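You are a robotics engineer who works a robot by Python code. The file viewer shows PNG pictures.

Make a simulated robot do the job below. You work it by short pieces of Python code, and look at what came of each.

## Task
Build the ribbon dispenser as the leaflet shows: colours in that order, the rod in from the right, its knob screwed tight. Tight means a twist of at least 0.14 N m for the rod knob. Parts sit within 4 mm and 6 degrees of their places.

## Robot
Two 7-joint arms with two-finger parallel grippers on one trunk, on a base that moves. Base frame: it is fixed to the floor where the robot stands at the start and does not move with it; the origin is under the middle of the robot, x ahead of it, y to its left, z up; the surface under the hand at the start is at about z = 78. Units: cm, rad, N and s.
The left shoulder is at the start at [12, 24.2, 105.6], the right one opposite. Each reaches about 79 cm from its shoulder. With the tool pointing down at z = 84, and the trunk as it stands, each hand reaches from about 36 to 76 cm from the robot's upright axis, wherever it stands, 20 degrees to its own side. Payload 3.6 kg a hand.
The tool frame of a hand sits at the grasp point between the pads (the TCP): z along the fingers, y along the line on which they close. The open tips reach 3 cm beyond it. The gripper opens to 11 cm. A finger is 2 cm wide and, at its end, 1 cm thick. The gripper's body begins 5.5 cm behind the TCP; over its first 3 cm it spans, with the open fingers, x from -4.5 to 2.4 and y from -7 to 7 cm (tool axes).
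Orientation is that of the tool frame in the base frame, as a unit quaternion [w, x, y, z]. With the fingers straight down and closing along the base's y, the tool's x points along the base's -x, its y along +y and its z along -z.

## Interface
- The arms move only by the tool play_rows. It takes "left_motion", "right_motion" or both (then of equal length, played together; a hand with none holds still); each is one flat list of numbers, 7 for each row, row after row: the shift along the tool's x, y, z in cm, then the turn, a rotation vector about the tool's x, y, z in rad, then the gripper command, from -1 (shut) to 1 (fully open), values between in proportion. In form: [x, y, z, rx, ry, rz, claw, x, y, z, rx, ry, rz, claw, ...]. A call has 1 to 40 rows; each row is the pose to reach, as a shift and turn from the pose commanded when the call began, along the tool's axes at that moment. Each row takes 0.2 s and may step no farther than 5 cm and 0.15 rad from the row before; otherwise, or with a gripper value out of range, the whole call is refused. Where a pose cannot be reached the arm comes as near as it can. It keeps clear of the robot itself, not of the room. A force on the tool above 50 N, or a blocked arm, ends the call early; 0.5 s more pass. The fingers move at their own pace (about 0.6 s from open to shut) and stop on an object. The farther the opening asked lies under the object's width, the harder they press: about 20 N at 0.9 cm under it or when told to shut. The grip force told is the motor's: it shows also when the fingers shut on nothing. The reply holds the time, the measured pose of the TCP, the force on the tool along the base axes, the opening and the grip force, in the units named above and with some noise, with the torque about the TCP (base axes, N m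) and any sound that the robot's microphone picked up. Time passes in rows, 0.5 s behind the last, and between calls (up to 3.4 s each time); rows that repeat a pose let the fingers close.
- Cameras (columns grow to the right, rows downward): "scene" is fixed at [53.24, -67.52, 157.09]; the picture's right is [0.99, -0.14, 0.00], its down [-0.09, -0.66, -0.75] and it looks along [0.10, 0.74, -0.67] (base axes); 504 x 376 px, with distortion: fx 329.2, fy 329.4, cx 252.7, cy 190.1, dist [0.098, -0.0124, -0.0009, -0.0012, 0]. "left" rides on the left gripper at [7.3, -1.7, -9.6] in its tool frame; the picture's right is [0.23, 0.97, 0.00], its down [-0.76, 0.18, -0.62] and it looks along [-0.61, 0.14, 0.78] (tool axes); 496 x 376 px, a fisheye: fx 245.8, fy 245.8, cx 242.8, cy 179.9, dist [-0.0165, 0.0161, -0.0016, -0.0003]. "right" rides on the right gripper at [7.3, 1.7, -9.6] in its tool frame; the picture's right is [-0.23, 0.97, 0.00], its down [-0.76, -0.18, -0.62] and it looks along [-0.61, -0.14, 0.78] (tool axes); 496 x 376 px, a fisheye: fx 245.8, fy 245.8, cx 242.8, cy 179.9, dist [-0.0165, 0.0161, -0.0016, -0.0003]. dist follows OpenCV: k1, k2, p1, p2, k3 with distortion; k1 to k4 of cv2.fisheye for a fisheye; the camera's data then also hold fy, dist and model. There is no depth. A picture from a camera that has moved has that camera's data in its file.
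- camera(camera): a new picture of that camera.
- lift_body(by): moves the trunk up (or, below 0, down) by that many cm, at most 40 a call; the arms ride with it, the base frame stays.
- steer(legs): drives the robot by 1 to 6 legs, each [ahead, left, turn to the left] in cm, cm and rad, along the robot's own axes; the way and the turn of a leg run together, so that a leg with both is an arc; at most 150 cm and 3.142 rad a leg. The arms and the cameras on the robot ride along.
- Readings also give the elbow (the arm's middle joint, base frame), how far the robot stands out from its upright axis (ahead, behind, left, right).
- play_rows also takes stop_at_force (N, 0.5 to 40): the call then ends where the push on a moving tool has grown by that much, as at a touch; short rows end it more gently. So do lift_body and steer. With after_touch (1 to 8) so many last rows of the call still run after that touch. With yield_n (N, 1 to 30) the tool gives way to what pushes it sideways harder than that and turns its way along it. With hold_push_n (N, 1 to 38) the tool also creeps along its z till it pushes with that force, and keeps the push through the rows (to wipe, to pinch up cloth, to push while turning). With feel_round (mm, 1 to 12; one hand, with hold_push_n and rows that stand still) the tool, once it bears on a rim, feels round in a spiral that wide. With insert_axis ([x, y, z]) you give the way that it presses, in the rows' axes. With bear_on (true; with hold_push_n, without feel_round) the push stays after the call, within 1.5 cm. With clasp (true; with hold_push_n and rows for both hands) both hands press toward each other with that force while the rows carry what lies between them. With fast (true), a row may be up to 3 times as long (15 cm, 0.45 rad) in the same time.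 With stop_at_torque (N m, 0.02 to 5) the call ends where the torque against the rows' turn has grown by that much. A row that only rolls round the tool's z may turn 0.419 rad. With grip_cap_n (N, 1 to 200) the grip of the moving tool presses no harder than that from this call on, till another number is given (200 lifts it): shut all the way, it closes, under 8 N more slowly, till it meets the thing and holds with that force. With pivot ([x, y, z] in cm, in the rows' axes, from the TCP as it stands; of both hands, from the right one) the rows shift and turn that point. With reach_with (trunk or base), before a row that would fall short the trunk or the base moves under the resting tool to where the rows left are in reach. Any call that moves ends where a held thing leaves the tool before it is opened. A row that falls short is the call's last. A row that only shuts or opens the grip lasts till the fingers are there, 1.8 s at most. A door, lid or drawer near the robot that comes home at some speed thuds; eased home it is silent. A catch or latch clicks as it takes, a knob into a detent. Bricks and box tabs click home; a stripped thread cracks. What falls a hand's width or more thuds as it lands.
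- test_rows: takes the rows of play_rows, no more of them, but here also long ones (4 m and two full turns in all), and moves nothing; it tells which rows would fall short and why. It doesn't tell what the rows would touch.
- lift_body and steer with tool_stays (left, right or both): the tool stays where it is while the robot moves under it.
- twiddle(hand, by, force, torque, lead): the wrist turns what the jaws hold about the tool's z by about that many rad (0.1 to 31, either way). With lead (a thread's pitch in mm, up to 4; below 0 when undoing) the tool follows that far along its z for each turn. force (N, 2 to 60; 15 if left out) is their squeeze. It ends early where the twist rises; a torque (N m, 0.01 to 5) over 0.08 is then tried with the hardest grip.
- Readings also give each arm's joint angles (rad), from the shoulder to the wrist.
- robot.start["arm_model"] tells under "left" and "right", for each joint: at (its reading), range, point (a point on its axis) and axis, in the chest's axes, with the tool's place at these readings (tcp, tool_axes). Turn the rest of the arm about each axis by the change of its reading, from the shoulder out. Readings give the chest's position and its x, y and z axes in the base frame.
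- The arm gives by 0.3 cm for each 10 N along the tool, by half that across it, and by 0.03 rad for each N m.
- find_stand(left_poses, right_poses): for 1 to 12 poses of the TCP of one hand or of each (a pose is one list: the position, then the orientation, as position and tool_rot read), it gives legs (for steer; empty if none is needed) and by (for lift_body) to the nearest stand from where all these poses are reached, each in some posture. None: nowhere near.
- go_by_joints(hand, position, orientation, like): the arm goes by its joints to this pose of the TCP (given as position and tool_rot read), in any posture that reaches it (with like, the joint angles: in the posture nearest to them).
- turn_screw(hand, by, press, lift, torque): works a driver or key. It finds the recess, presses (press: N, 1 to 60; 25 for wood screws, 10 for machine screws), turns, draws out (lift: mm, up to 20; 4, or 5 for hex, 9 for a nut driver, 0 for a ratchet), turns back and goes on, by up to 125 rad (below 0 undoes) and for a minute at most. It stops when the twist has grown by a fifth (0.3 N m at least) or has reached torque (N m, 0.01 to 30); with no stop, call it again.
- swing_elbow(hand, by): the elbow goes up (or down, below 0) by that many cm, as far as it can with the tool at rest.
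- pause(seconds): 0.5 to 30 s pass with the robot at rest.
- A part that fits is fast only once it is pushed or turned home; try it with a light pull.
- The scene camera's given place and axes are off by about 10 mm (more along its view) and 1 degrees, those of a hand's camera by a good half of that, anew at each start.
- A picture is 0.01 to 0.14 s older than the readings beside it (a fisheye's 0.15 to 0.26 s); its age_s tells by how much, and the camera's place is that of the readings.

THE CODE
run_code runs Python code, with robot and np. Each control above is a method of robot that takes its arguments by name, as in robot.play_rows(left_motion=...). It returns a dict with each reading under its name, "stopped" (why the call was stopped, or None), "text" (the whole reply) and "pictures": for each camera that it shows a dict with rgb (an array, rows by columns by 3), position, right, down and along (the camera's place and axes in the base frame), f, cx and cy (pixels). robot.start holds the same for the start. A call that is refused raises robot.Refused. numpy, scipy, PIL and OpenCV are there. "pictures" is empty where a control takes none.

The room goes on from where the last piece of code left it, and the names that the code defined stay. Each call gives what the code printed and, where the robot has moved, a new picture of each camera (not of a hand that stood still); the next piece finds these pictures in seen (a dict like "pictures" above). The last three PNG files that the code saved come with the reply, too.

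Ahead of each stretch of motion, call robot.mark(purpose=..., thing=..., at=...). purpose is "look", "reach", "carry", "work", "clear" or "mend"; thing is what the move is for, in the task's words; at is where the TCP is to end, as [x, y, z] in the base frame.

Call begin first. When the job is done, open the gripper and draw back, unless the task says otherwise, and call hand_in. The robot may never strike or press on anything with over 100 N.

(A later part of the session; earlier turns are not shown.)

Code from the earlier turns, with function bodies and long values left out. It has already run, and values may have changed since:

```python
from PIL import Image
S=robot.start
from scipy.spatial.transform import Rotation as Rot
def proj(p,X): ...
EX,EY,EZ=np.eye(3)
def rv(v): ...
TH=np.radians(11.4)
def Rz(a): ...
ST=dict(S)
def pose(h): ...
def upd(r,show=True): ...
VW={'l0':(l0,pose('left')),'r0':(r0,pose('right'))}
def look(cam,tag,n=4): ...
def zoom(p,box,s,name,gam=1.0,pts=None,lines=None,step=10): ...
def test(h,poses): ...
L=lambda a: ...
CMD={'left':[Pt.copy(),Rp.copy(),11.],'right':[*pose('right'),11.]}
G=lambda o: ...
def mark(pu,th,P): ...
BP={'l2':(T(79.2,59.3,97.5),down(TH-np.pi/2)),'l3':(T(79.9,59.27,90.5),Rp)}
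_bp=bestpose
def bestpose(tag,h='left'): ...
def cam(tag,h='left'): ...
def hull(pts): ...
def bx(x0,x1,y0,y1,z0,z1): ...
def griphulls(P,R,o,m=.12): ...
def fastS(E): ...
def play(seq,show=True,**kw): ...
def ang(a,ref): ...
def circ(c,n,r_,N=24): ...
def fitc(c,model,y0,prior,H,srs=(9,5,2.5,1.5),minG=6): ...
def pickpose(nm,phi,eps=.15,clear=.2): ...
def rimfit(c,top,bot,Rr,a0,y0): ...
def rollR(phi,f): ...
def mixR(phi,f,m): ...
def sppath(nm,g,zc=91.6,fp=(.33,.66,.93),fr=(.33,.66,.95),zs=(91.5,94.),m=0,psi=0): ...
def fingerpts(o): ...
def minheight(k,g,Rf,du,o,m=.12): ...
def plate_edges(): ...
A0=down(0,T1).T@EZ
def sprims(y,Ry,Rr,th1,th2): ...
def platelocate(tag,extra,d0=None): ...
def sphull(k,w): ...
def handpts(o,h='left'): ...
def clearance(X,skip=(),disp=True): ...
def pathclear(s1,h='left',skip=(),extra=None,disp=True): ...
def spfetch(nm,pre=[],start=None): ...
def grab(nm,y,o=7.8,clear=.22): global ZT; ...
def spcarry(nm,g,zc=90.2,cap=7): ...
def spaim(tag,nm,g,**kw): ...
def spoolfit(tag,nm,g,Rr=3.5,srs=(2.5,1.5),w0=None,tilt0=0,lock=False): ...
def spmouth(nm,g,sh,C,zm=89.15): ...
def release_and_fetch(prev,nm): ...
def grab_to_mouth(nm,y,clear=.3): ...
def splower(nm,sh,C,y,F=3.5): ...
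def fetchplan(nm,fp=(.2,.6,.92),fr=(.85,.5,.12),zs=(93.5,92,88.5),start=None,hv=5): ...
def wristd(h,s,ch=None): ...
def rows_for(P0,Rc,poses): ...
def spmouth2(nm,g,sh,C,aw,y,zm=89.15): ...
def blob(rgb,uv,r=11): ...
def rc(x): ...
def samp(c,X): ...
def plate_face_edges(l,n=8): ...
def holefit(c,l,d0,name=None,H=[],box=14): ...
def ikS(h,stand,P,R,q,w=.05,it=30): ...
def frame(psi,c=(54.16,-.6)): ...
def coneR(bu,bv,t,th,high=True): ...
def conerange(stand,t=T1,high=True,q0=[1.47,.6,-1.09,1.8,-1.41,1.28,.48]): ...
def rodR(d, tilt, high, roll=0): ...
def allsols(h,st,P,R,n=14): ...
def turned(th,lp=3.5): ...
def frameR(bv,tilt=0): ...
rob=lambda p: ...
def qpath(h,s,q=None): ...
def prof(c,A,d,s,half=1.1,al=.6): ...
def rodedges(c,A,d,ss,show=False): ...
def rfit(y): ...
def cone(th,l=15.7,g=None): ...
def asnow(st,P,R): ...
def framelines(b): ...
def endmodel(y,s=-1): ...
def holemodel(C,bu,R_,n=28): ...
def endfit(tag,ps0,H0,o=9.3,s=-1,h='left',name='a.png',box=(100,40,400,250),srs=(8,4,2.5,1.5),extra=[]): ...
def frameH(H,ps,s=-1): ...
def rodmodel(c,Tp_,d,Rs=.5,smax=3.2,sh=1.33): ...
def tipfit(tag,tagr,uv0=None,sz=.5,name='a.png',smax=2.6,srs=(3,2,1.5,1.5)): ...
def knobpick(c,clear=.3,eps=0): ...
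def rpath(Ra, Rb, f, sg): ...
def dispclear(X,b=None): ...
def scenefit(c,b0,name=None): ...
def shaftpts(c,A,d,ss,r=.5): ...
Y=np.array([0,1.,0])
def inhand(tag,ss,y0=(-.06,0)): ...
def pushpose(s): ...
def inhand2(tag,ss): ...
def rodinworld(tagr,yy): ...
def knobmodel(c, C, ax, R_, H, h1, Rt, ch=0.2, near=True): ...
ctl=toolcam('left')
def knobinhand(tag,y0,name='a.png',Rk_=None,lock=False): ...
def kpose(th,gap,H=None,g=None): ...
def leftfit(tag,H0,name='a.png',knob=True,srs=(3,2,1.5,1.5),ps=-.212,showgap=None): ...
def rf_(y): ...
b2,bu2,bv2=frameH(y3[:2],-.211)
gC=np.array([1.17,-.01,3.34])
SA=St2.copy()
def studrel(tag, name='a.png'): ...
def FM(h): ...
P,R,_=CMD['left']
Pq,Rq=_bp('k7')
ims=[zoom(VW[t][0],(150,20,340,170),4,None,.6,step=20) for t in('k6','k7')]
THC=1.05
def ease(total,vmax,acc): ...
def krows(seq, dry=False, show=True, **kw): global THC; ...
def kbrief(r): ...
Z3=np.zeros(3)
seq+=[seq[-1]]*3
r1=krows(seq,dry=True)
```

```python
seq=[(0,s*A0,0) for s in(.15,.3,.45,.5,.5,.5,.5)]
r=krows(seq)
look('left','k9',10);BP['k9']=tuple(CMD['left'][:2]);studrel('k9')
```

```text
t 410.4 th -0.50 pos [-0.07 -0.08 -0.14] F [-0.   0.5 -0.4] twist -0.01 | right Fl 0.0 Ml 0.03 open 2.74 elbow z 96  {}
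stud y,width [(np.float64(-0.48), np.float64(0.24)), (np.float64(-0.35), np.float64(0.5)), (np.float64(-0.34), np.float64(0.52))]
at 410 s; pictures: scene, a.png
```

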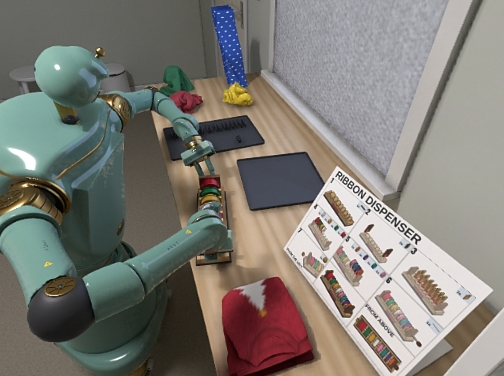

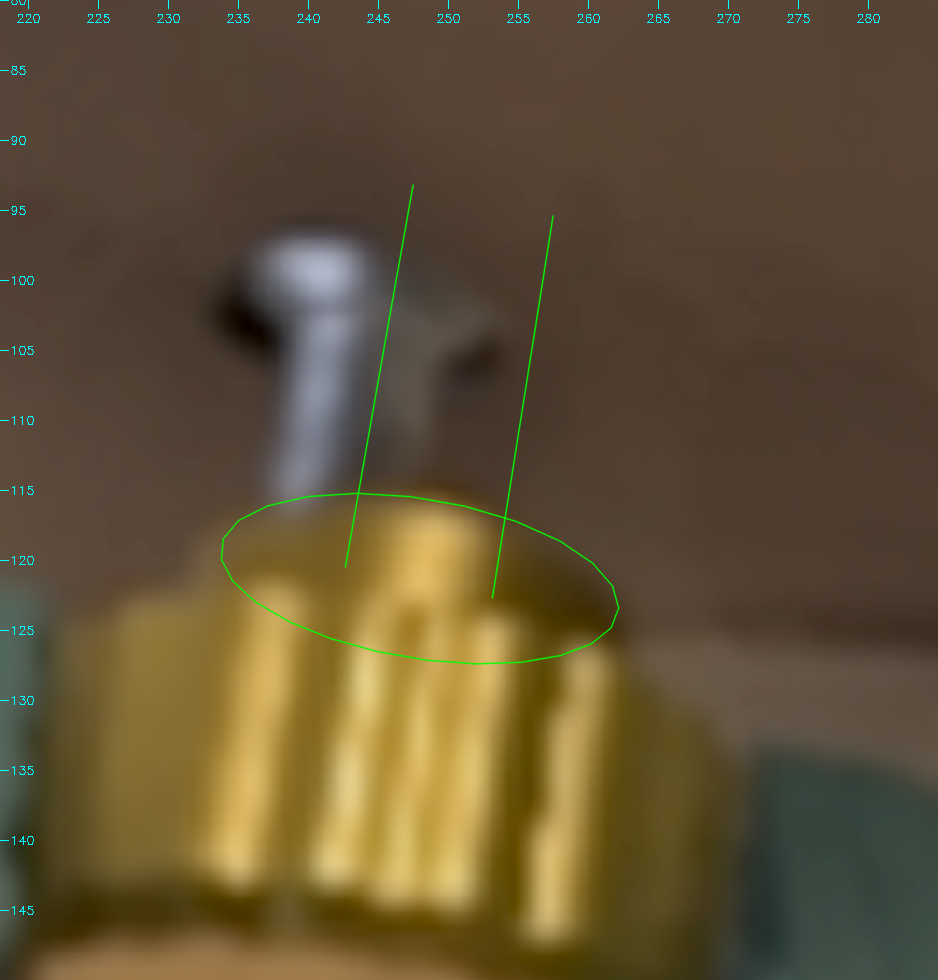

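```python
def boxedges(c,pf,lo,hi,n=10,skipz0=False):
    # visible edges of a box in the dispenser's frame
    E=[];C=c['position']
    for k in range(3):
        i,j=[m for m in range(3) if m!=k]
        for si in(0,1):
            for sj in(0,1):
                a=[0,0,0];a[i]=(lo,hi)[si][i];a[j]=(lo,hi)[sj][j];b=list(a);a[k]=lo[k];b[k]=hi[k];A,Bq=pf(*a),pf(*b);vis=0
                for m,sm in((i,si),(j,sj)):
                    q=list(a);q[m]+=(1 if sm else -1);vis+=(C-A)@(pf(*q)-A)>0
                if vis and not(k!=2 and a[2]==lo[2]): E.append((A,Bq,n))
    return E
def platefit(tag,H0,name=None,w=3.55,srs=(4,2.5,1.5,1.5),free_w=False,knob=True):
    c=cam(tag);P,R=bestpose(tag);Hs=griphulls(P,R,ST['left_opening']+.1)
    if knob: Hs=Hs+[hull(P+np.array(circ(gC,A0,1.0,12)+circ(gC+.5*A0,A0,1.55,12)+circ(gC+2.1*A0,A0,1.55,12))@R.T)]
    def model(y):
        Rp_=Rz(TH+y[3])@rv([y[4],y[5],0]);pf=lambda a,l,z:y[:3]+Rp_@np.array([a,l,z-84.])
        E=boxedges(c,pf,(-w,-1.37,81),(w,0,87.4),12)+[(pf(-w,.07,81),pf(w,.07,81),12)];return fastS(E)[:2]
    y,n,e=fitc(c,model,[*H0,-.211,0,0],lambda y:np.r_[(y[:3]-H0)/.5*.5,(y[3]+.211)/.015*.5,y[4]/.015*.5,y[5]/.006*.5],Hs,srs,3)
    d=y[:3]-SA;K=P+R@gC;print(tag,'plate centre - SA',np.round([d@e for e in(bu2,bv2,EZ)],2),y[3:].round(3).tolist(),n,round(e,2),'| rel knob: y %.2f rad %.2f ax %.2f'%((y[:3]-K)@R[:,1],(y[:3]-K)@R@np.array([.743,0,-.669]),(y[:3]-K)@bv2))
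    uv=proj(c,y[:3])[0];im=zoom(c,(uv[0]-95,max(uv[1]-75,0),uv[0]+95,max(uv[1]-75,0)+130),3.5,name,.6,pts=proj(c,model(y)[0]),step=20)
    return y,im[:450,:660]
ims=[];PF={}
for t in('k3','k4','k7','k9'):
    PF[t],im=platefit(t,SA-1.25*bv2-(.2*EZ if t=='k3' else 0));ims.append(im)
Image.fromarray(np.vstack([np.hstack(ims[:2]),np.hstack(ims[2:])])).save('a.png')
for t in('k5','k6','k8'): PF[t],im=platefit(t,SA-1.25*bv2)
```

```text
k3 plate centre - SA [ 0.04 -1.42 -0.34] [-0.221, -0.0, -0.023] 81 0.27 | rel knob: y 0.07 rad -0.08 ax -3.54
k4 plate centre - SA [ 0.22 -1.17  0.06] [-0.198, 0.017, -0.036] 85 0.55 | rel knob: y 0.20 rad 0.50 ax -1.74
Traceback (most recent call last):
  File "code182", line 25, in <module>
    PF[t],im=platefit(t,SA-1.25*bv2-(.2*EZ if t=='k3' else 0));ims.append(im)
             ~~~~~~~~^^^^^^^^^^^^^^^^^^^^^^^^^^^^^^^^^^^^^^^^^
  File "code182", line 19, in platefit
    y,n,e=fitc(c,model,[*H0,-.211,0,0],lambda y:np.r_[(y[:3]-H0)/.5*.5,(y[3]+.211)/.015*.5,y[4]/.015*.5,y[5]/.006*.5],Hs,srs,3)
          ~~~~^^^^^^^^^^^^^^^^^^^^^^^^^^^^^^^^^^^^^^^^^^^^^^^^^^^^^^^^^^^^^^^^^^^^^^^^^^^^^^^^^^^^^^^^^^^^^^^^^^^^^^^^^^^^^^^^^
  File "code68", line 9, in fitc
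    s=least_squares(lambda y:np.r_[((proj(c,model(y)[0][ok])-uv[ok])*n[ok]).sum(1),prior(y)],y,loss='soft_l1' if sr>2 else 'cauchy',f_scale=.5,x_scale='jac');y=s.x
  File "code68", line 9, in <lambda>
    s=least_squares(lambda y:np.r_[((proj(c,model(y)[0][ok])-uv[ok])*n[ok]).sum(1),prior(y)],y,loss='soft_l1' if sr>2 else 'cauchy',f_scale=.5,x_scale='jac');y=s.x
                                            ~~~~~~~~~~~^^^^
IndexError: boolean index did not match indexed array along axis 0; size of axis is 72 but size of corresponding boolean axis is 96
at 410 s; pictures: none, as the robot has not moved
```

```python
def boxedges(c,pf,lo,hi,n=10):
    E=[];C=c['position']
    for k in range(3):
        i,j=[m for m in range(3) if m!=k]
        for si in(0,1):
            for sj in(0,1):
                a=[0,0,0];a[i]=(lo,hi)[si][i];a[j]=(lo,hi)[sj][j];b=list(a);a[k]=lo[k];b[k]=hi[k];A=pf(*a);vis=0
                for m,sm in((i,si),(j,sj)):
                    q=list(a);q[m]+=(1 if sm else -1);vis+=(C-A)@(pf(*q)-A)>.3
                if vis and not(k!=2 and a[2]==lo[2]): E.append((a,b,n))
    return E
def platefit(tag,H0,name=None,w=3.55,srs=(4,2.5,1.5,1.5),knob=True,frame_=False,sr_=.02):
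    c=cam(tag);P,R=bestpose(tag);Hs=griphulls(P,R,ST['left_opening']+.1)
    if knob: Hs=Hs+[hull(P+np.array(circ(gC,A0,1.0,12)+circ(gC+.5*A0,A0,1.55,12)+circ(gC+2.1*A0,A0,1.55,12))@R.T)]
    def PFn(y):
        Rp_=Rz(TH+y[3])@rv([y[4],y[5],0]);return lambda a,l,z:y[:3]+Rp_@np.array([a,l,z-84.])
    y0=np.array([*H0,-.211,0,0]);pf=PFn(y0)
    if frame_: E=boxedges(c,pf,(-4.6,-8,78.4),(4.6,1.25,81),14);Hs=Hs+[hull([pf(*p) for p in bx(-3.7,3.7,-9,.1,81.05,87.6)])];E=[e for e in E if not(e[0][1]==-8 and e[1][1]==-8)]+[((-3.5,.07,81),(3.5,.07,81),12),((3.64,.1,81),(3.64,1.25,81),3),((-3.64,.1,81),(-3.64,1.25,81),3),((-4.6,1.25,78.4),(4.6,1.25,78.4),12)]
    else: E=boxedges(c,pf,(-w,-1.37,81),(w,0,87.4),12)+[((-w,.07,81),(w,.07,81),12)]
    def model(y):
        pf=PFn(y);return fastS([(pf(*a),pf(*b),n) for a,b,n in E])[:2]
    y,n,e=fitc(c,model,y0,lambda y:np.r_[(y[:3]-H0)/.5*.5,(y[3]+.211)/.015*.5,y[4]/.015*.5,y[5]/sr_*.5],Hs,srs,3)
    d=y[:3]-SA;K=P+R@gC;print(tag,'frame' if frame_ else 'plate','- SA',np.round([d@e for e in(bu2,bv2,EZ)],2),y[3:].round(3).tolist(),n,round(e,2),'| rel knob: y %.2f rad %.2f ax %.2f'%((y[:3]-K)@R[:,1],(y[:3]-K)@R@np.array([.743,0,-.669]),(y[:3]-K)@bv2))
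    uv=proj(c,y[:3])[0];im=zoom(c,(uv[0]-115,max(uv[1]-85,0),uv[0]+105,max(uv[1]-85,0)+160),3,name,.6,pts=proj(c,model(y)[0]),step=20)
    return y,im[:476,:656]
ims=[];PF={}
for t in('k3','k4','k7','k9'):
    PF[t],im=platefit(t,SA-1.25*bv2-(.2*EZ if t=='k3' else 0));ims.append(im)
Image.fromarray(np.vstack([np.hstack(ims[:2]),np.hstack(ims[2:])])).save('a.png')
for t in('k5','k6','k8'): PF[t],im=platefit(t,SA-1.25*bv2)
ims=[platefit(t,PF[t][:3],frame_=True,srs=(3,2,1.5))[1] for t in('k3','k4','k7','k9')]
Image.fromarray(np.vstack([np.hstack(ims[:2]),np.hstack(ims[2:])])).save('b.png')
```

```text
k3 plate - SA [ 0.04 -1.42 -0.34] [-0.221, -0.0, -0.024] 81 0.27 | rel knob: y 0.07 rad -0.08 ax -3.54
k4 plate - SA [ 0.22 -1.17  0.06] [-0.198, 0.017, -0.036] 85 0.54 | rel knob: y 0.20 rad 0.49 ax -1.74
k7 plate - SA [ 0.12 -1.29  0.07] [-0.201, 0.001, -0.007] 78 0.2 | rel knob: y 0.01 rad 0.14 ax -0.92
k9 plate - SA [ 0.05 -0.9   0.32] [-0.161, -0.013, -0.092] 73 0.54 | rel knob: y -0.20 rad 0.26 ax -0.93
k5 plate - SA [ 0.19 -1.29  0.06] [-0.199, -0.001, -0.01] 79 0.21 | rel knob: y -0.05 rad 0.18 ax -1.61
k6 plate - SA [ 0.27 -1.18  0.04] [-0.2, 0.0, -0.008] 80 0.21 | rel knob: y -0.07 rad 0.29 ax -1.10
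k8 plate - SA [ 0.1 -1.2  0.2] [-0.23, -0.0, -0.018] 80 0.31 | rel knob: y -0.12 rad 0.16 ax -0.84
k3 frame - SA [ 0.06 -1.63 -0.58] [-0.232, -0.001, -0.02] 59 0.2 | rel knob: y 0.05 rad -0.32 ax -3.75
k4 frame - SA [ 0.7  -0.75  0.49] [-0.228, 0.005, 0.0] 39 0.45 | rel knob: y 0.34 rad 1.12 ax -1.32
k7 frame - SA [ 0.35 -0.99  0.42] [-0.231, 0.006, -0.003] 38 0.28 | rel knob: y 0.21 rad 0.51 ax -0.62
k9 frame - SA [-0.43 -1.03  0.37] [-0.195, -0.001, -0.064] 24 0.33 | rel knob: y 0.20 rad 0.54 ax -1.06
at 410 s; pictures: a.png, b.png
```

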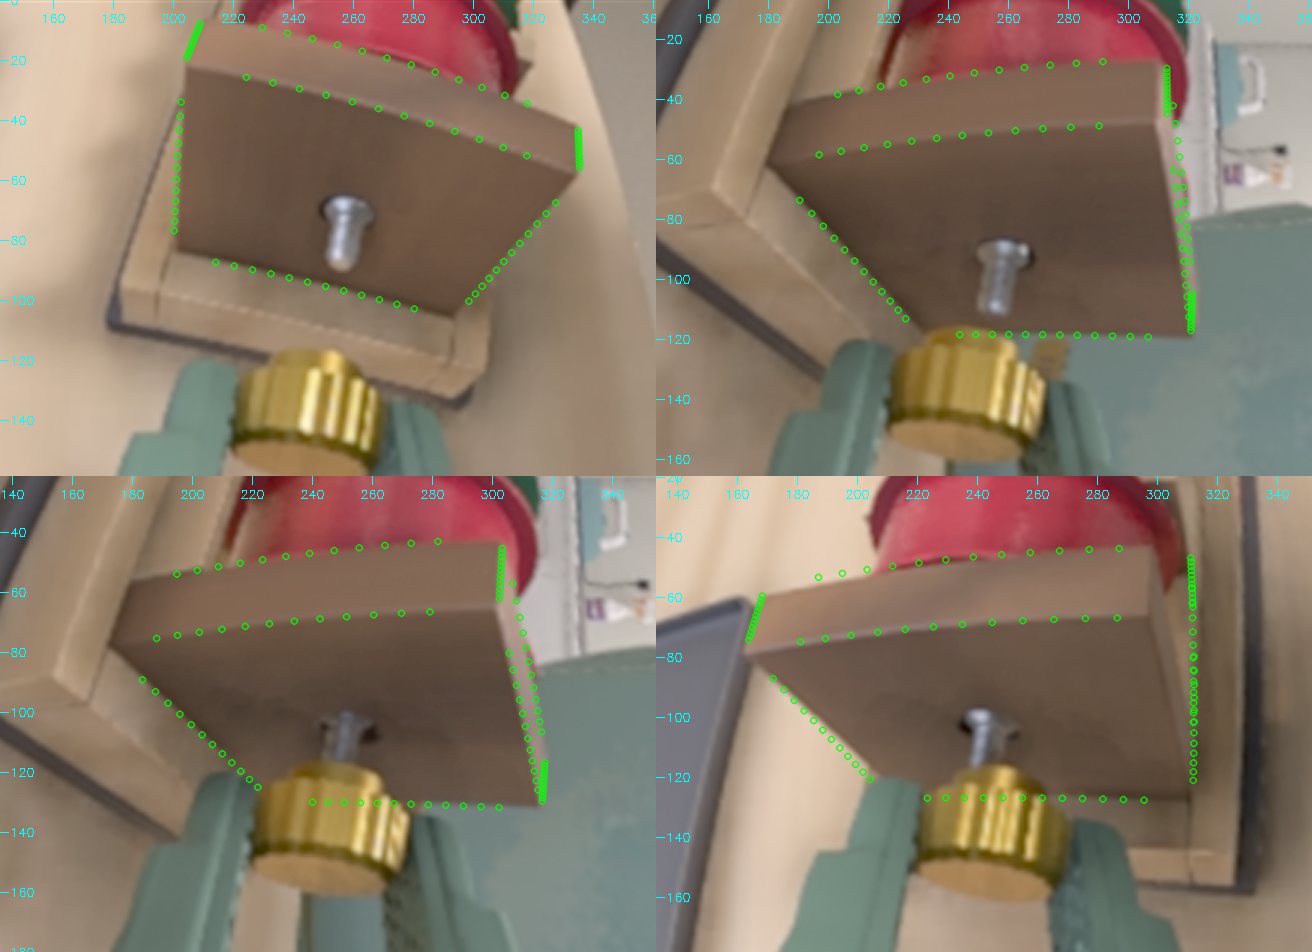

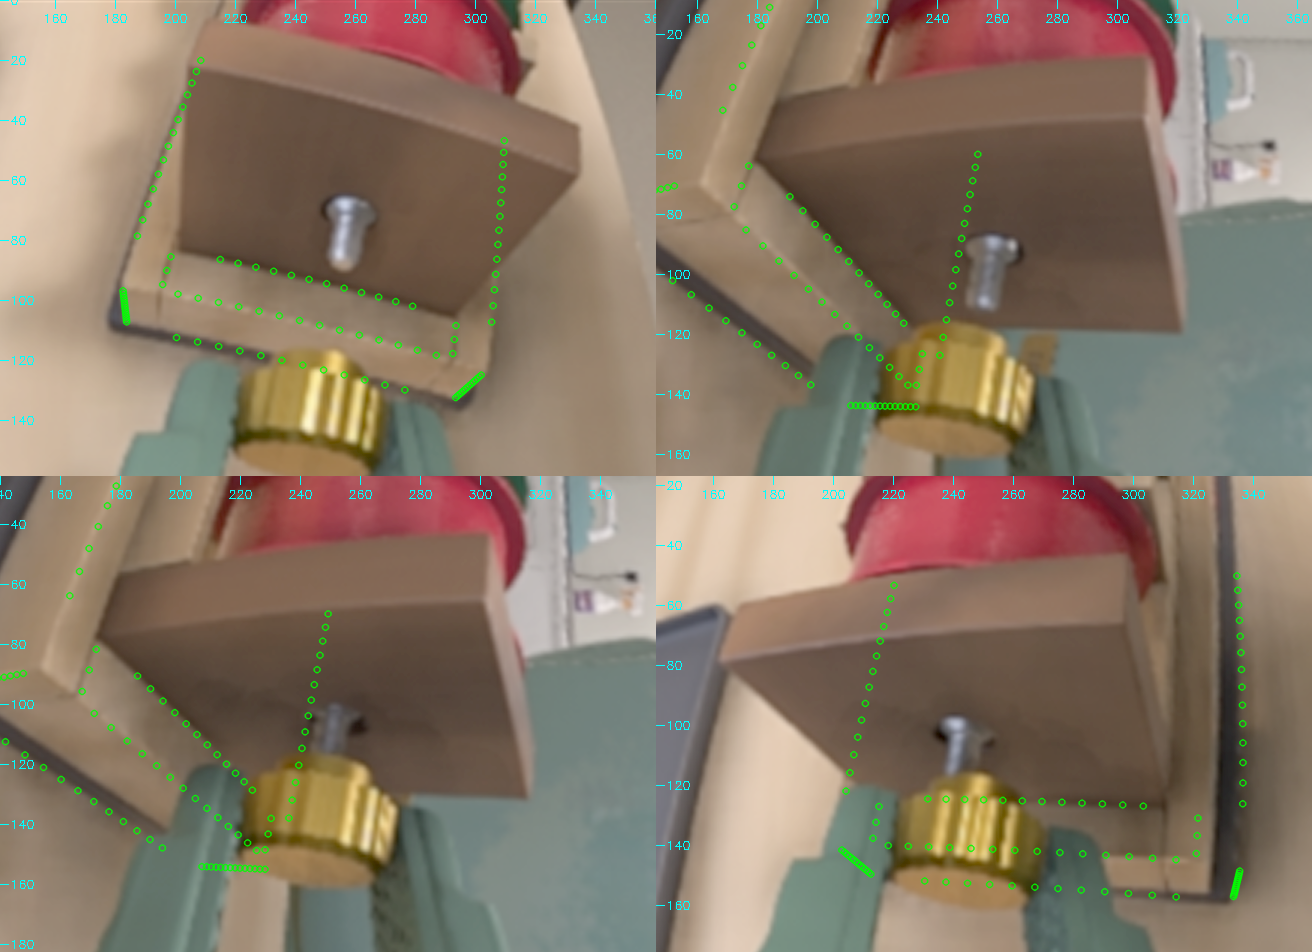

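```python
SA=SA+.16*bu2+.07*EZ
def kpos(): P,R,_=CMD['left'];return P+R@gC
P,R,_=CMD['left'];print('cmd collar',np.round([(kpos()-SA)@e for e in(bu2,bv2,EZ)],2))
goal=R.T@(SA+.3*bv2-kpos());ds=ease(1.55,.14,.34)
mark('mend','rod knob',kpose(1.05,0,SA)[0])
r=krows([(d,goal*min(1,(i+1)/5),0) for i,d in enumerate(ds)]+[(ds[-1],goal,0)]*2)
look('left','k10',10);BP['k10']=tuple(CMD['left'][:2]);studrel('k10');PF['k10'],im=platefit('k10',SA-1.25*bv2,srs=(3,2,1.5,1.5),sr_=.008,name='b.png')
```

```text
cmd collar [-0.16  0.07 -0.05]
t 413.7 th 1.05 pos [-0.09  0.31 -0.01] F [-0.5 -0.2 -0.6] twist -0.00 | right Fl 0.0 Ml 0.01 open 2.74 elbow z 90  {}
stud y,width [(np.float64(0.15), np.float64(0.54)), (np.float64(0.13), np.float64(0.58)), (np.float64(0.15), np.float64(0.58))]
k10 plate - SA [-0.04 -1.16 -0.01] [-0.202, -0.002, -0.005] 82 0.19 | rel knob: y 0.03 rad -0.01 ax -1.48
at 414 s; pictures: scene, left, a.png, b.png
```

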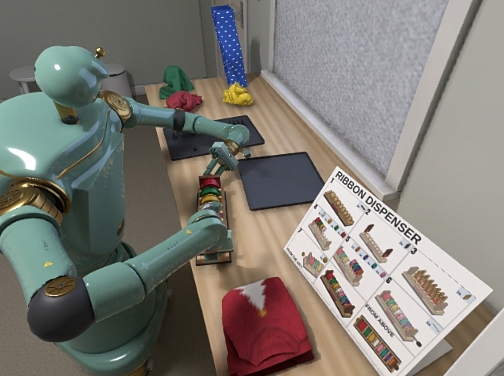

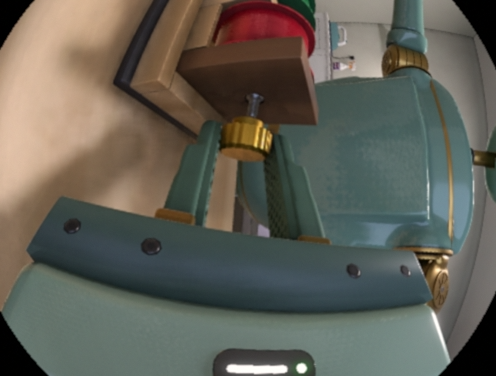

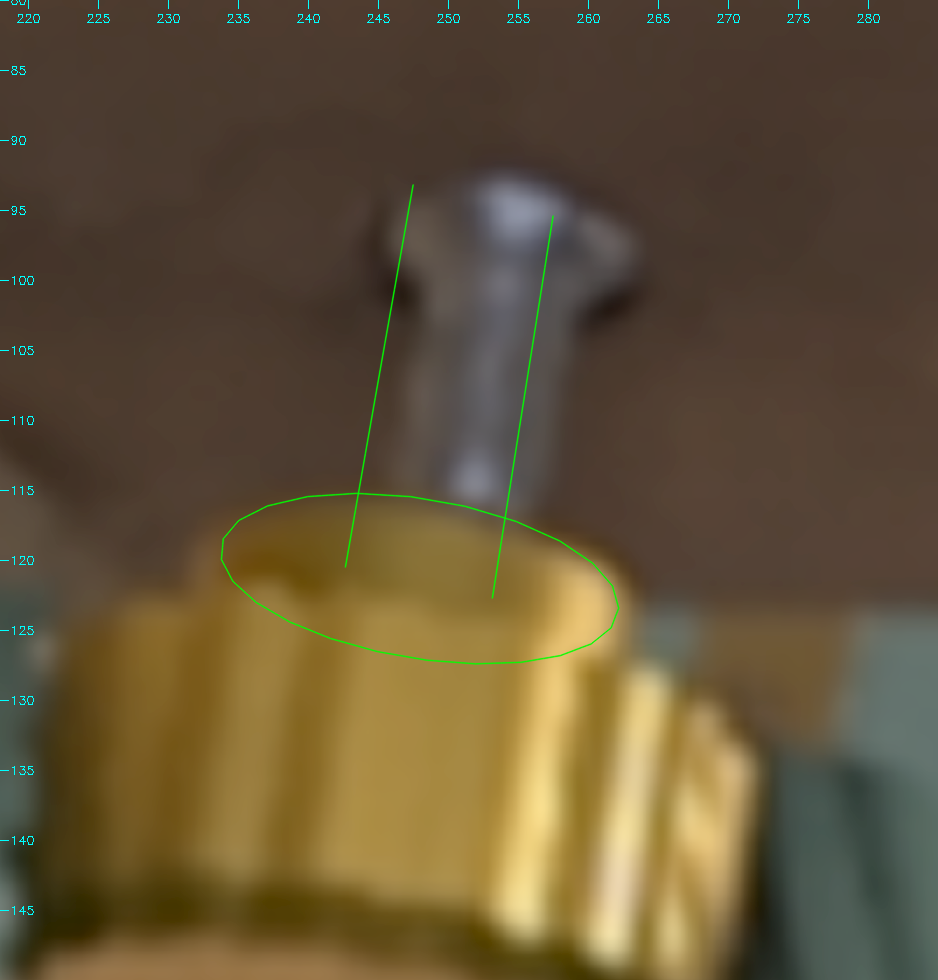

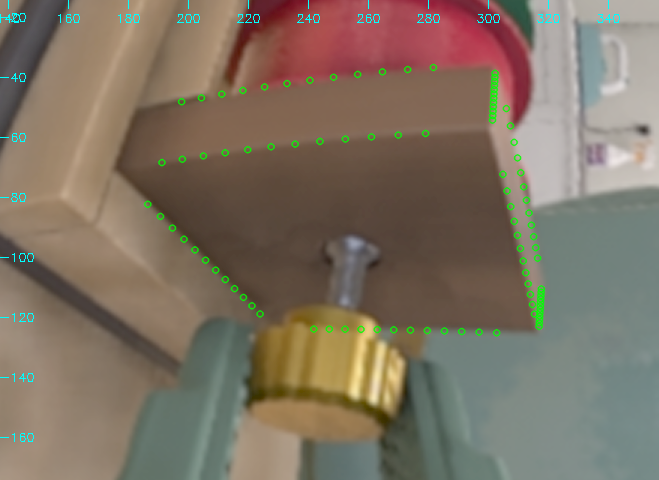

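```python
mark('work','rod knob',kpose(1.05,-.3,SA)[0])
seq=[(0,.14*Y*fy-s*A0,0) for fy,s in[(.7,.02),(1,.08),(1,.18),(1,.28),(1,.38),(1,.48),(1,.55),(1,.55),(1,.55),(1,.55)]]
r=krows(seq)
look('left','k11',10);BP['k11']=tuple(CMD['left'][:2]);studrel('k11');PF['k11'],im=platefit('k11',SA-1.25*bv2,srs=(3,2,1.5,1.5),sr_=.008)
```

```text
t 415.8 th 1.05 pos [-0.14 -0.32  0.17] F [ 0.3  0.3 -0.6] twist 0.01 | right Fl -0.6 Ml -0.02 open 2.74 elbow z 90  {}
stud y,width [(np.float64(-0.06), np.float64(0.16)), (np.float64(-0.1), np.float64(0.68)), (np.float64(-0.03), np.float64(0.9))]
k11 plate - SA [ 0.11 -1.05  0.01] [-0.197, -0.004, -0.026] 75 0.16 | rel knob: y -0.20 rad 0.13 ax -0.79
at 416 s; pictures: scene, left, a.png
```

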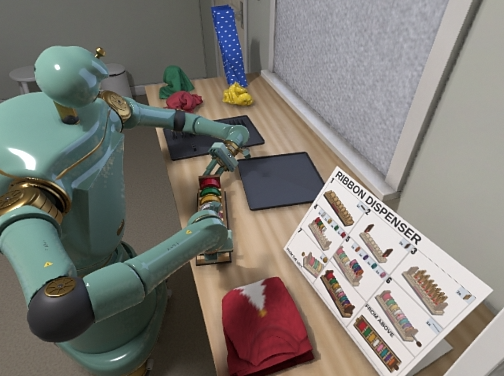

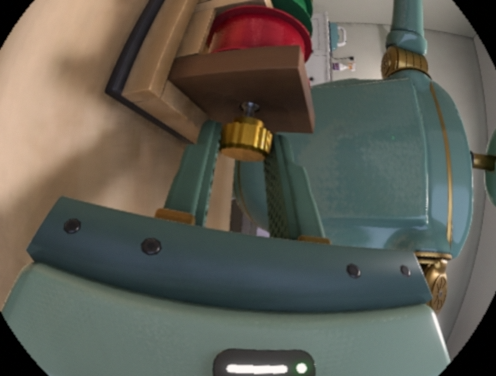

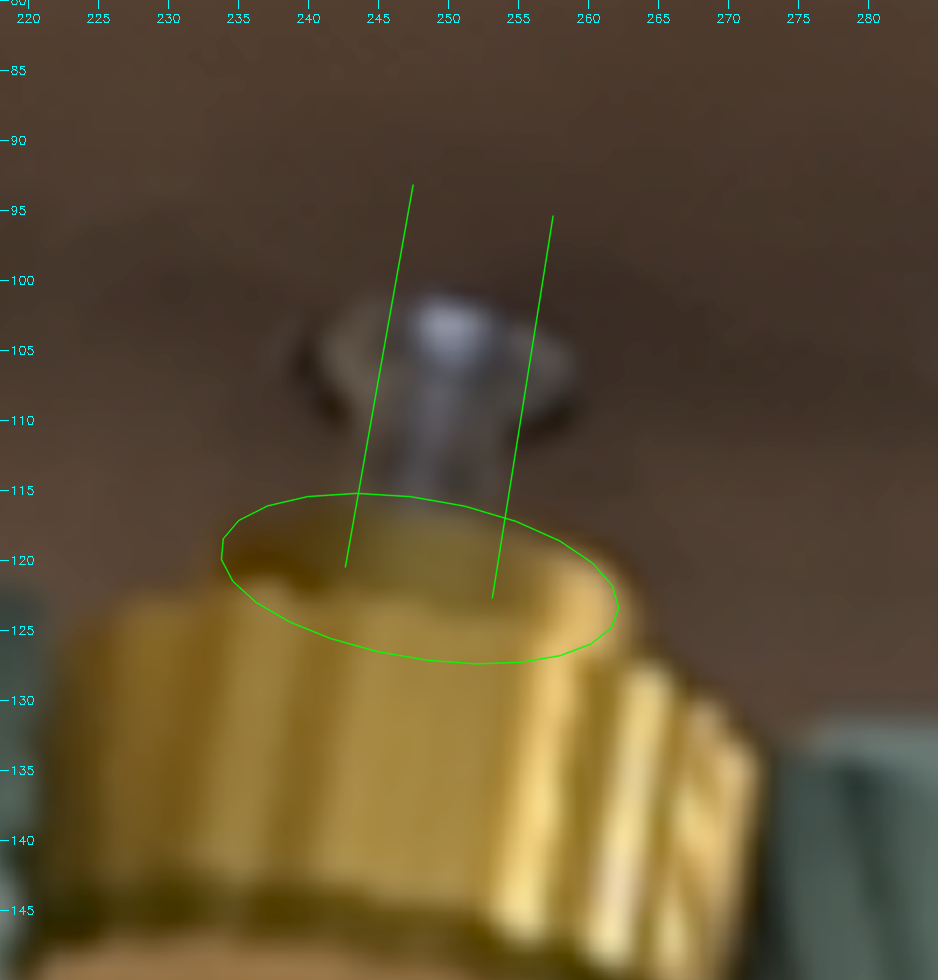

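```python
seq=[(0,-.05*Y*min(1,s/.15)-s*A0,0) for s in(.08,.16,.24,.3,.3,.3,.3)]
r=krows(seq)
look('left','k12',10);BP['k12']=tuple(CMD['left'][:2]);studrel('k12')
```

```text
t 417.3 th 1.05 pos [-0.11 -0.6  -0.05] F [ 0.   0.2 -0.5] twist 0.03 | right Fl -0.1 Ml -0.00 open 2.74 elbow z 91  {}
stud y,width [(np.float64(-0.05), np.float64(0.78)), (np.float64(0.16), np.float64(0.64)), (np.float64(0.02), np.float64(0.12))]
at 417 s; pictures: scene, a.png
```

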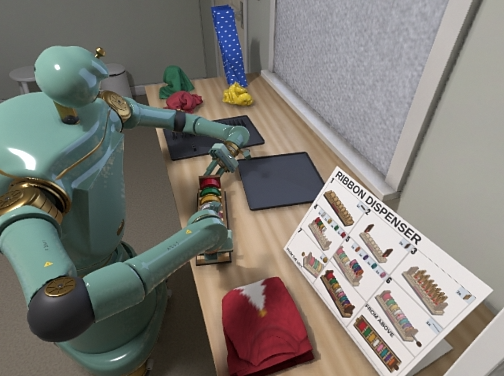

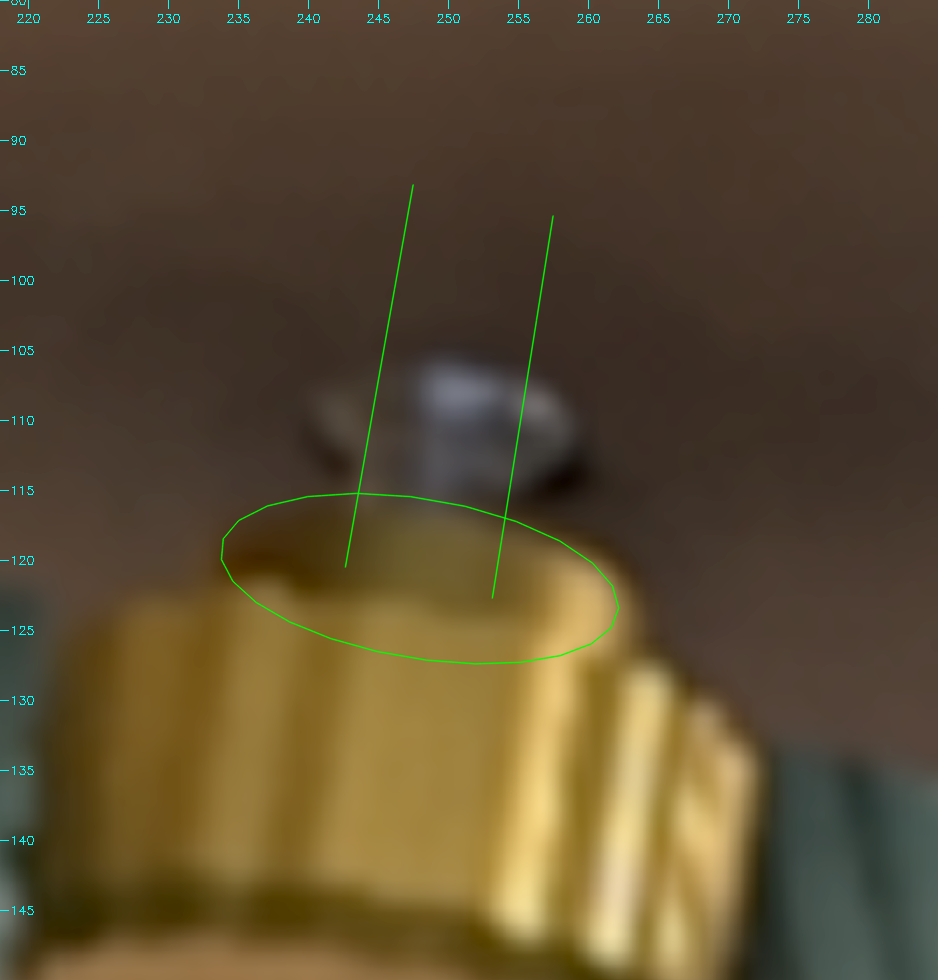

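```python
P,R,_=CMD['left'];Pb0=P.copy()
r=play({'left':[(P-s*bv2,R,0) for s in np.arange(1,12)*.08]},stop_at_force=3,show=False);kbrief(r);print((Pb0-CMD['left'][0])@bv2)
look('left','k13',10);BP['k13']=tuple(CMD['left'][:2]);studrel('k13');PF['k13'],im=platefit('k13',SA-1.25*bv2,srs=(3,2,1.5,1.5),sr_=.008,name='b.png')
```

```text
t 418.7 th 1.05 pos [-0.04 -0.71 -0.13] F [-0.5  0.2 -1.2] twist 0.00 | right Fl -0.4 Ml 0.01 open 2.74 elbow z 90 stopped in row 4 (left hand): the force on the tool changed by as much as was asked; the c {}
0.16799999999999854
stud y,width [(np.float64(0.13), np.float64(0.66)), (np.float64(0.0), np.float64(0.28)), None]
k13 plate - SA [ 0.08 -1.07  0.02] [-0.201, -0.003, -0.017] 73 0.2 | rel knob: y -0.05 rad 0.09 ax -0.36
at 419 s; pictures: scene, a.png, b.png
```

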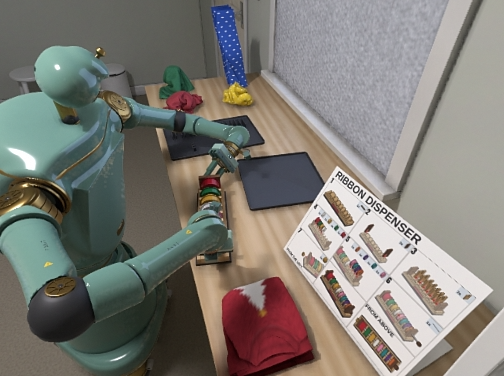

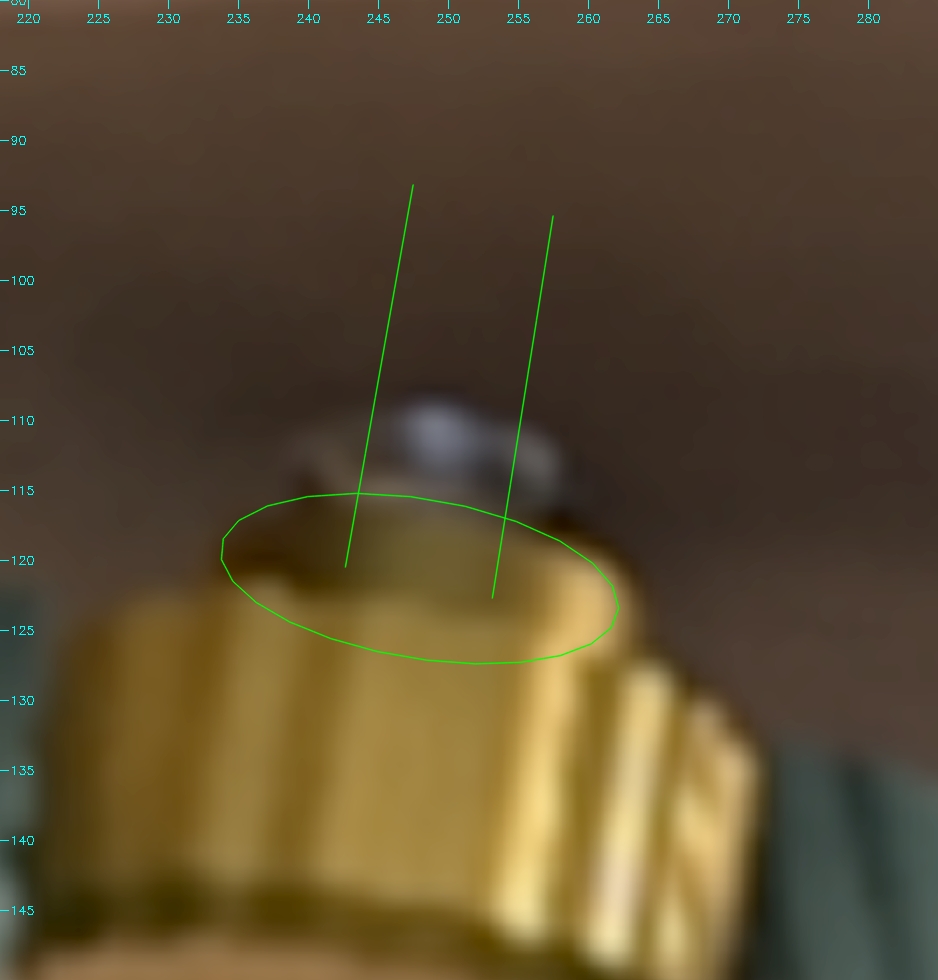

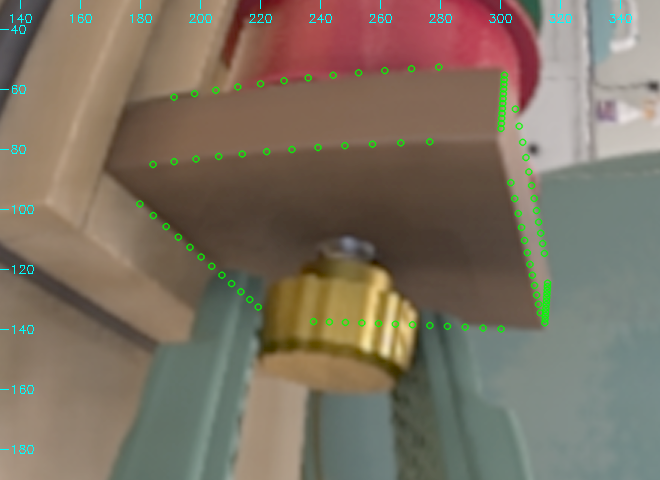

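```python
ds=ease(-1.55,.12,.3)
seq=[(0,-.1*A0,0),(0,-.2*A0,0)]+[(d,-(.2+.016*abs(d))*A0,0) for d in ds];seq+=[seq[-1]]*2
r=krows(seq,stop_at_torque=.2)
look('left','k14',8);BP['k14']=tuple(CMD['left'][:2]);studrel('k14','b.png')
if not r['stopped']:
    r=krows([(0,s*A0,0) for s in(.15,.3,.4,.4,.4,.4)])
    look('left','k15',8);BP['k15']=tuple(CMD['left'][:2]);studrel('k15')
```

```text
t 422.7 th -0.50 pos [-0.11 -0.95  0.09] F [ 1.3  4.2 -1.5] twist 0.00 | right Fl -4.5 Ml -0.01 open 2.74 elbow z 96  {}
stud y,width [(np.float64(-0.22), np.float64(0.32)), None, None]
t 424.0 th -0.50 pos [-0.09 -0.79  0.02] F [ 1.8 -6.   0.5] twist 0.00 | right Fl 3.0 Ml 0.03 open 2.74 elbow z 96  {}
stud y,width [(np.float64(-0.26), np.float64(0.48)), None, None]
at 424 s; pictures: scene, left, b.png, a.png
```

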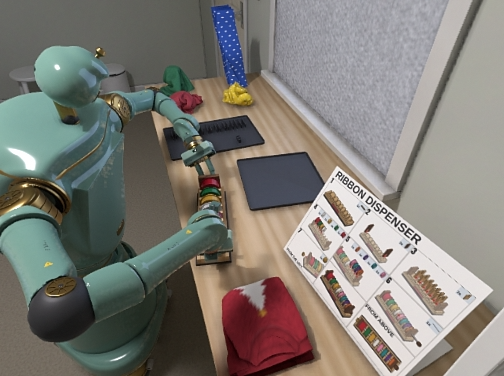

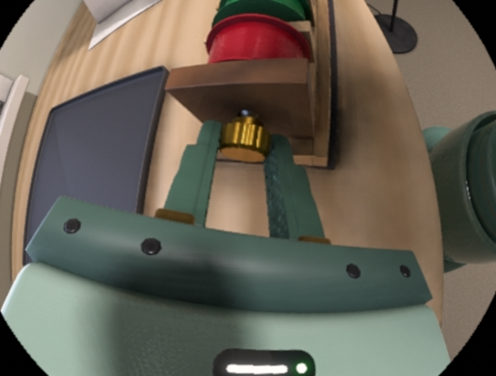

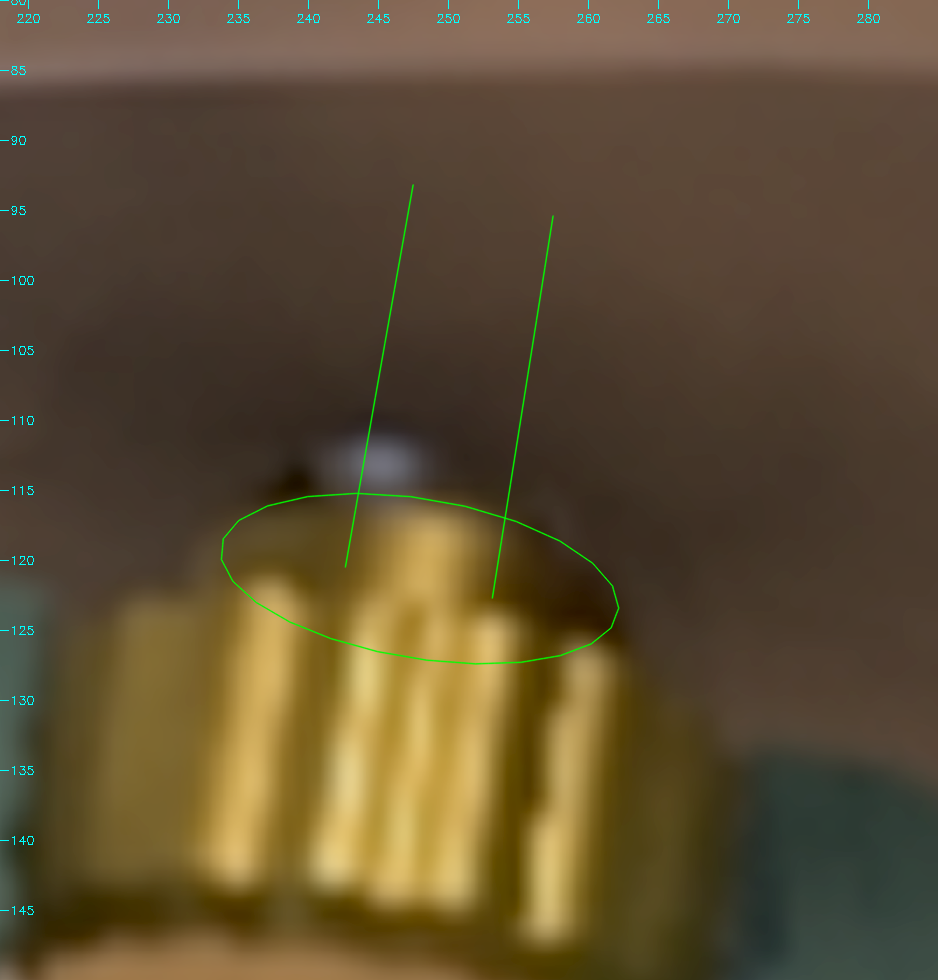

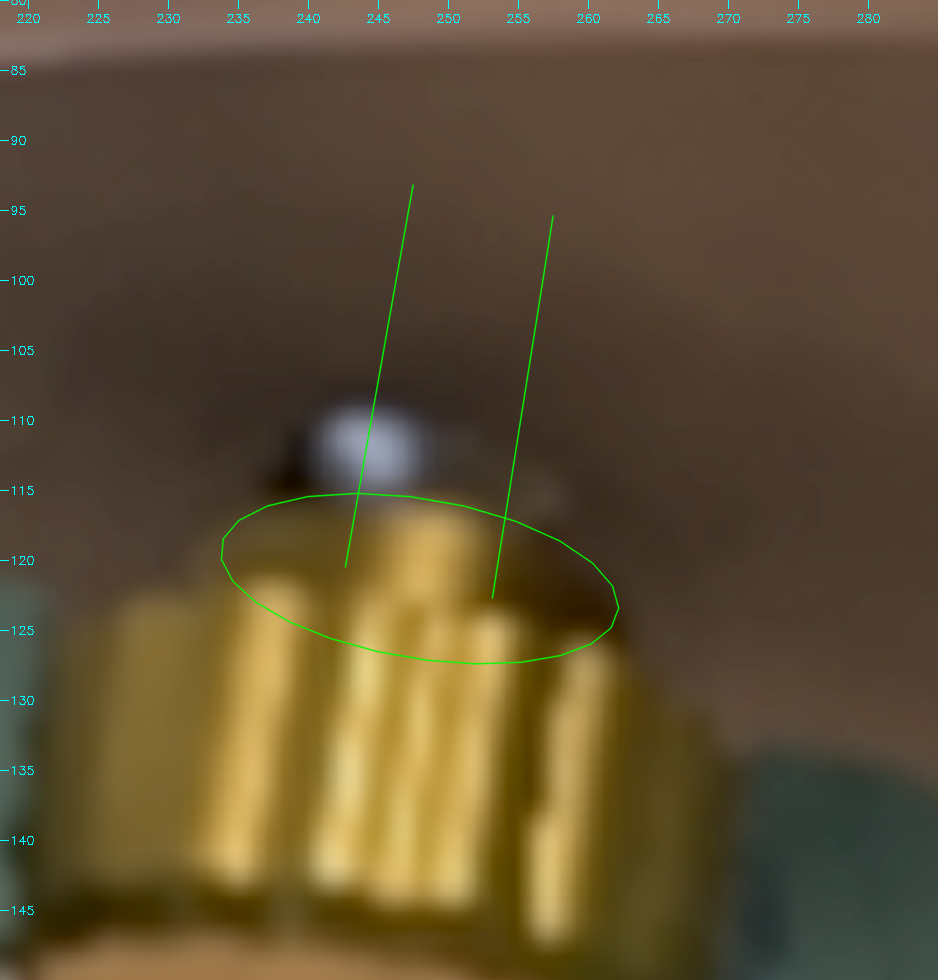

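```python
OG,OO=2.25,3.45
db=ease(1.5,.148,.45)
r=krows([(0,-.2*A0,OG),(0,-.23*A0,OO)]+[(d,-.23*A0,OO) for d in db]+[(db[-1],-.23*A0,OO),(db[-1],-.23*A0,OG),(db[-1],-.23*A0,OG)])
def cycle(total=1.5,v=.148,tq=.09):
    df=ease(-total,v,.45);db=ease(total,.148,.45);s=-.016*total*A0
    seq=[(d,.016*d*A0,OG) for d in df]+[(-total,s,OG),(-total,s,OO)]+[(-total+d,s*(1-d/total),OO) for d in db]+[(0,Z3,OO),(0,Z3,OG),(0,Z3,OG)]
    return krows(seq,stop_at_torque=tq)
def gapnow(tag):
    look('left',tag,4);BP[tag]=tuple(CMD['left'][:2]);c=dict(ctl);c['rgb']=VW[tag][0]['rgb'];return zoom(c,(210,95,285,170),5,None,.65,step=10)
ims=[gapnow('c0')];NS=1
for i in range(3):
    r=cycle();NS+=1;ims.append(gapnow('c%d'%NS))
    if r['stopped'] or np.linalg.norm(r['left_ft_force'])>9: break
Image.fromarray(np.hstack(ims)).save('a.png')
```

```text
t 428.1 th 1.00 pos [ 0.11 -0.75 -0.11] F [-0.1  0.1 -0.4] twist -0.01 | right Fl -0.2 Ml 0.01 open 2.75 elbow z 90  {}
t 434.5 th 1.00 pos [ 0.01 -0.68  0.07] F [ 0.2  0.2 -0.1] twist -0.03 | right Fl 0.6 Ml 0.05 open 2.77 elbow z 90  {}
t 440.8 th 1.00 pos [-0.06 -0.88  0.05] F [0.6 0.  0.1] twist 0.00 | right Fl -0.6 Ml -0.01 open 2.78 elbow z 91  {}
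t 447.1 th 1.00 pos [ 0.07 -0.84  0.01] F [-0.1  0.2 -0.5] twist -0.06 | right Fl 0.1 Ml 0.01 open 2.78 elbow z 91  {}
at 447 s; pictures: scene, left, a.png
```

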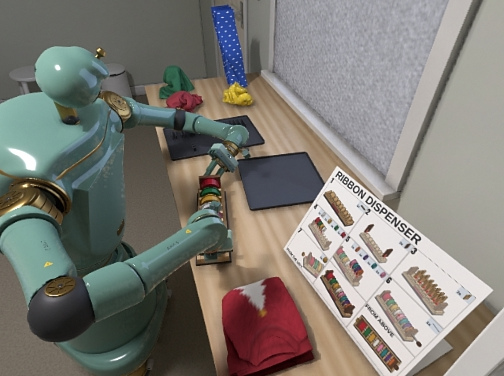

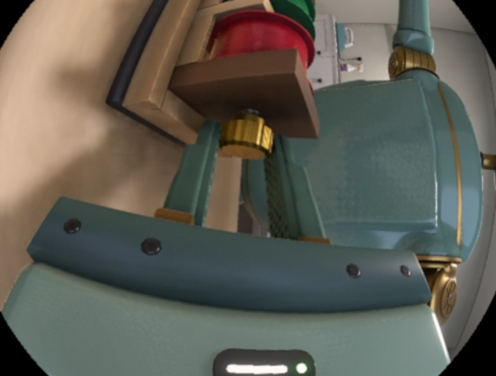

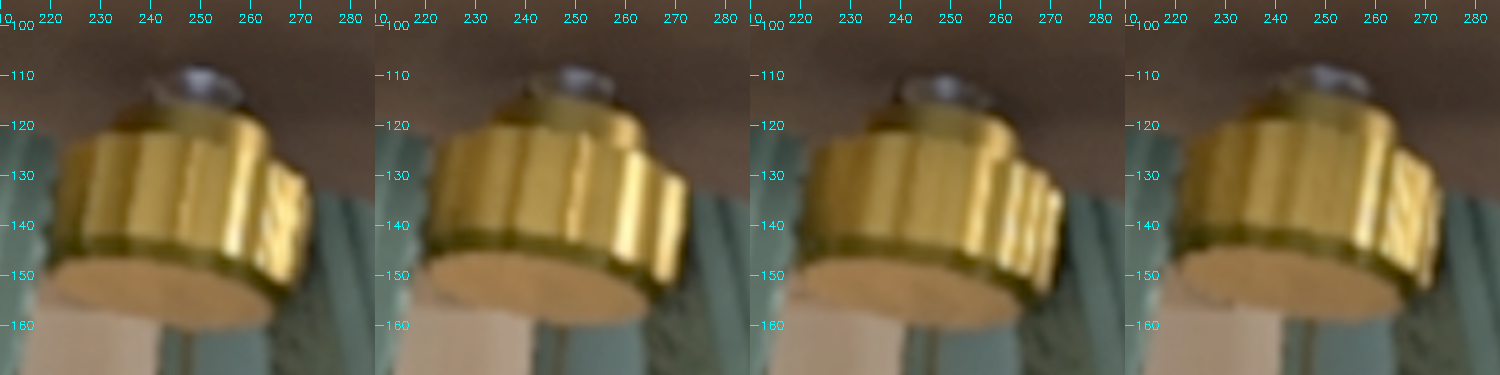

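```python
ims=[]
for i in range(4):
    r=cycle();NS+=1;ims.append(gapnow('c%d'%NS))
    if r['stopped'] or np.linalg.norm(r['left_ft_force'])>9: break
Image.fromarray(np.hstack(ims)).save('a.png');print(NS,ST['left_gripper_force'])
```

```text
t 453.4 th 1.00 pos [-0.1  -0.82 -0.05] F [0.3 0.5 0.1] twist -0.01 | right Fl -0.2 Ml 0.01 open 2.77 elbow z 91  {}
t 460.3 th 1.00 pos [-0.01 -0.76  0.02] F [0.3 0.2 0. ] twist -0.00 | right Fl -0.0 Ml 0.02 open 2.75 elbow z 91  {}
t 466.8 th 1.00 pos [-0.03 -0.78  0.04] F [ 0.3 -0.1  0.2] twist 0.05 | right Fl 0.2 Ml -0.03 open 2.75 elbow z 91  {}
t 473.3 th 1.00 pos [-0.09 -0.86 -0.05] F [ 0.   0.  -0.2] twist -0.01 | right Fl 1.3 Ml 0.01 open 2.77 elbow z 91  {}
8 10.6
at 473 s; pictures: scene, a.png
```

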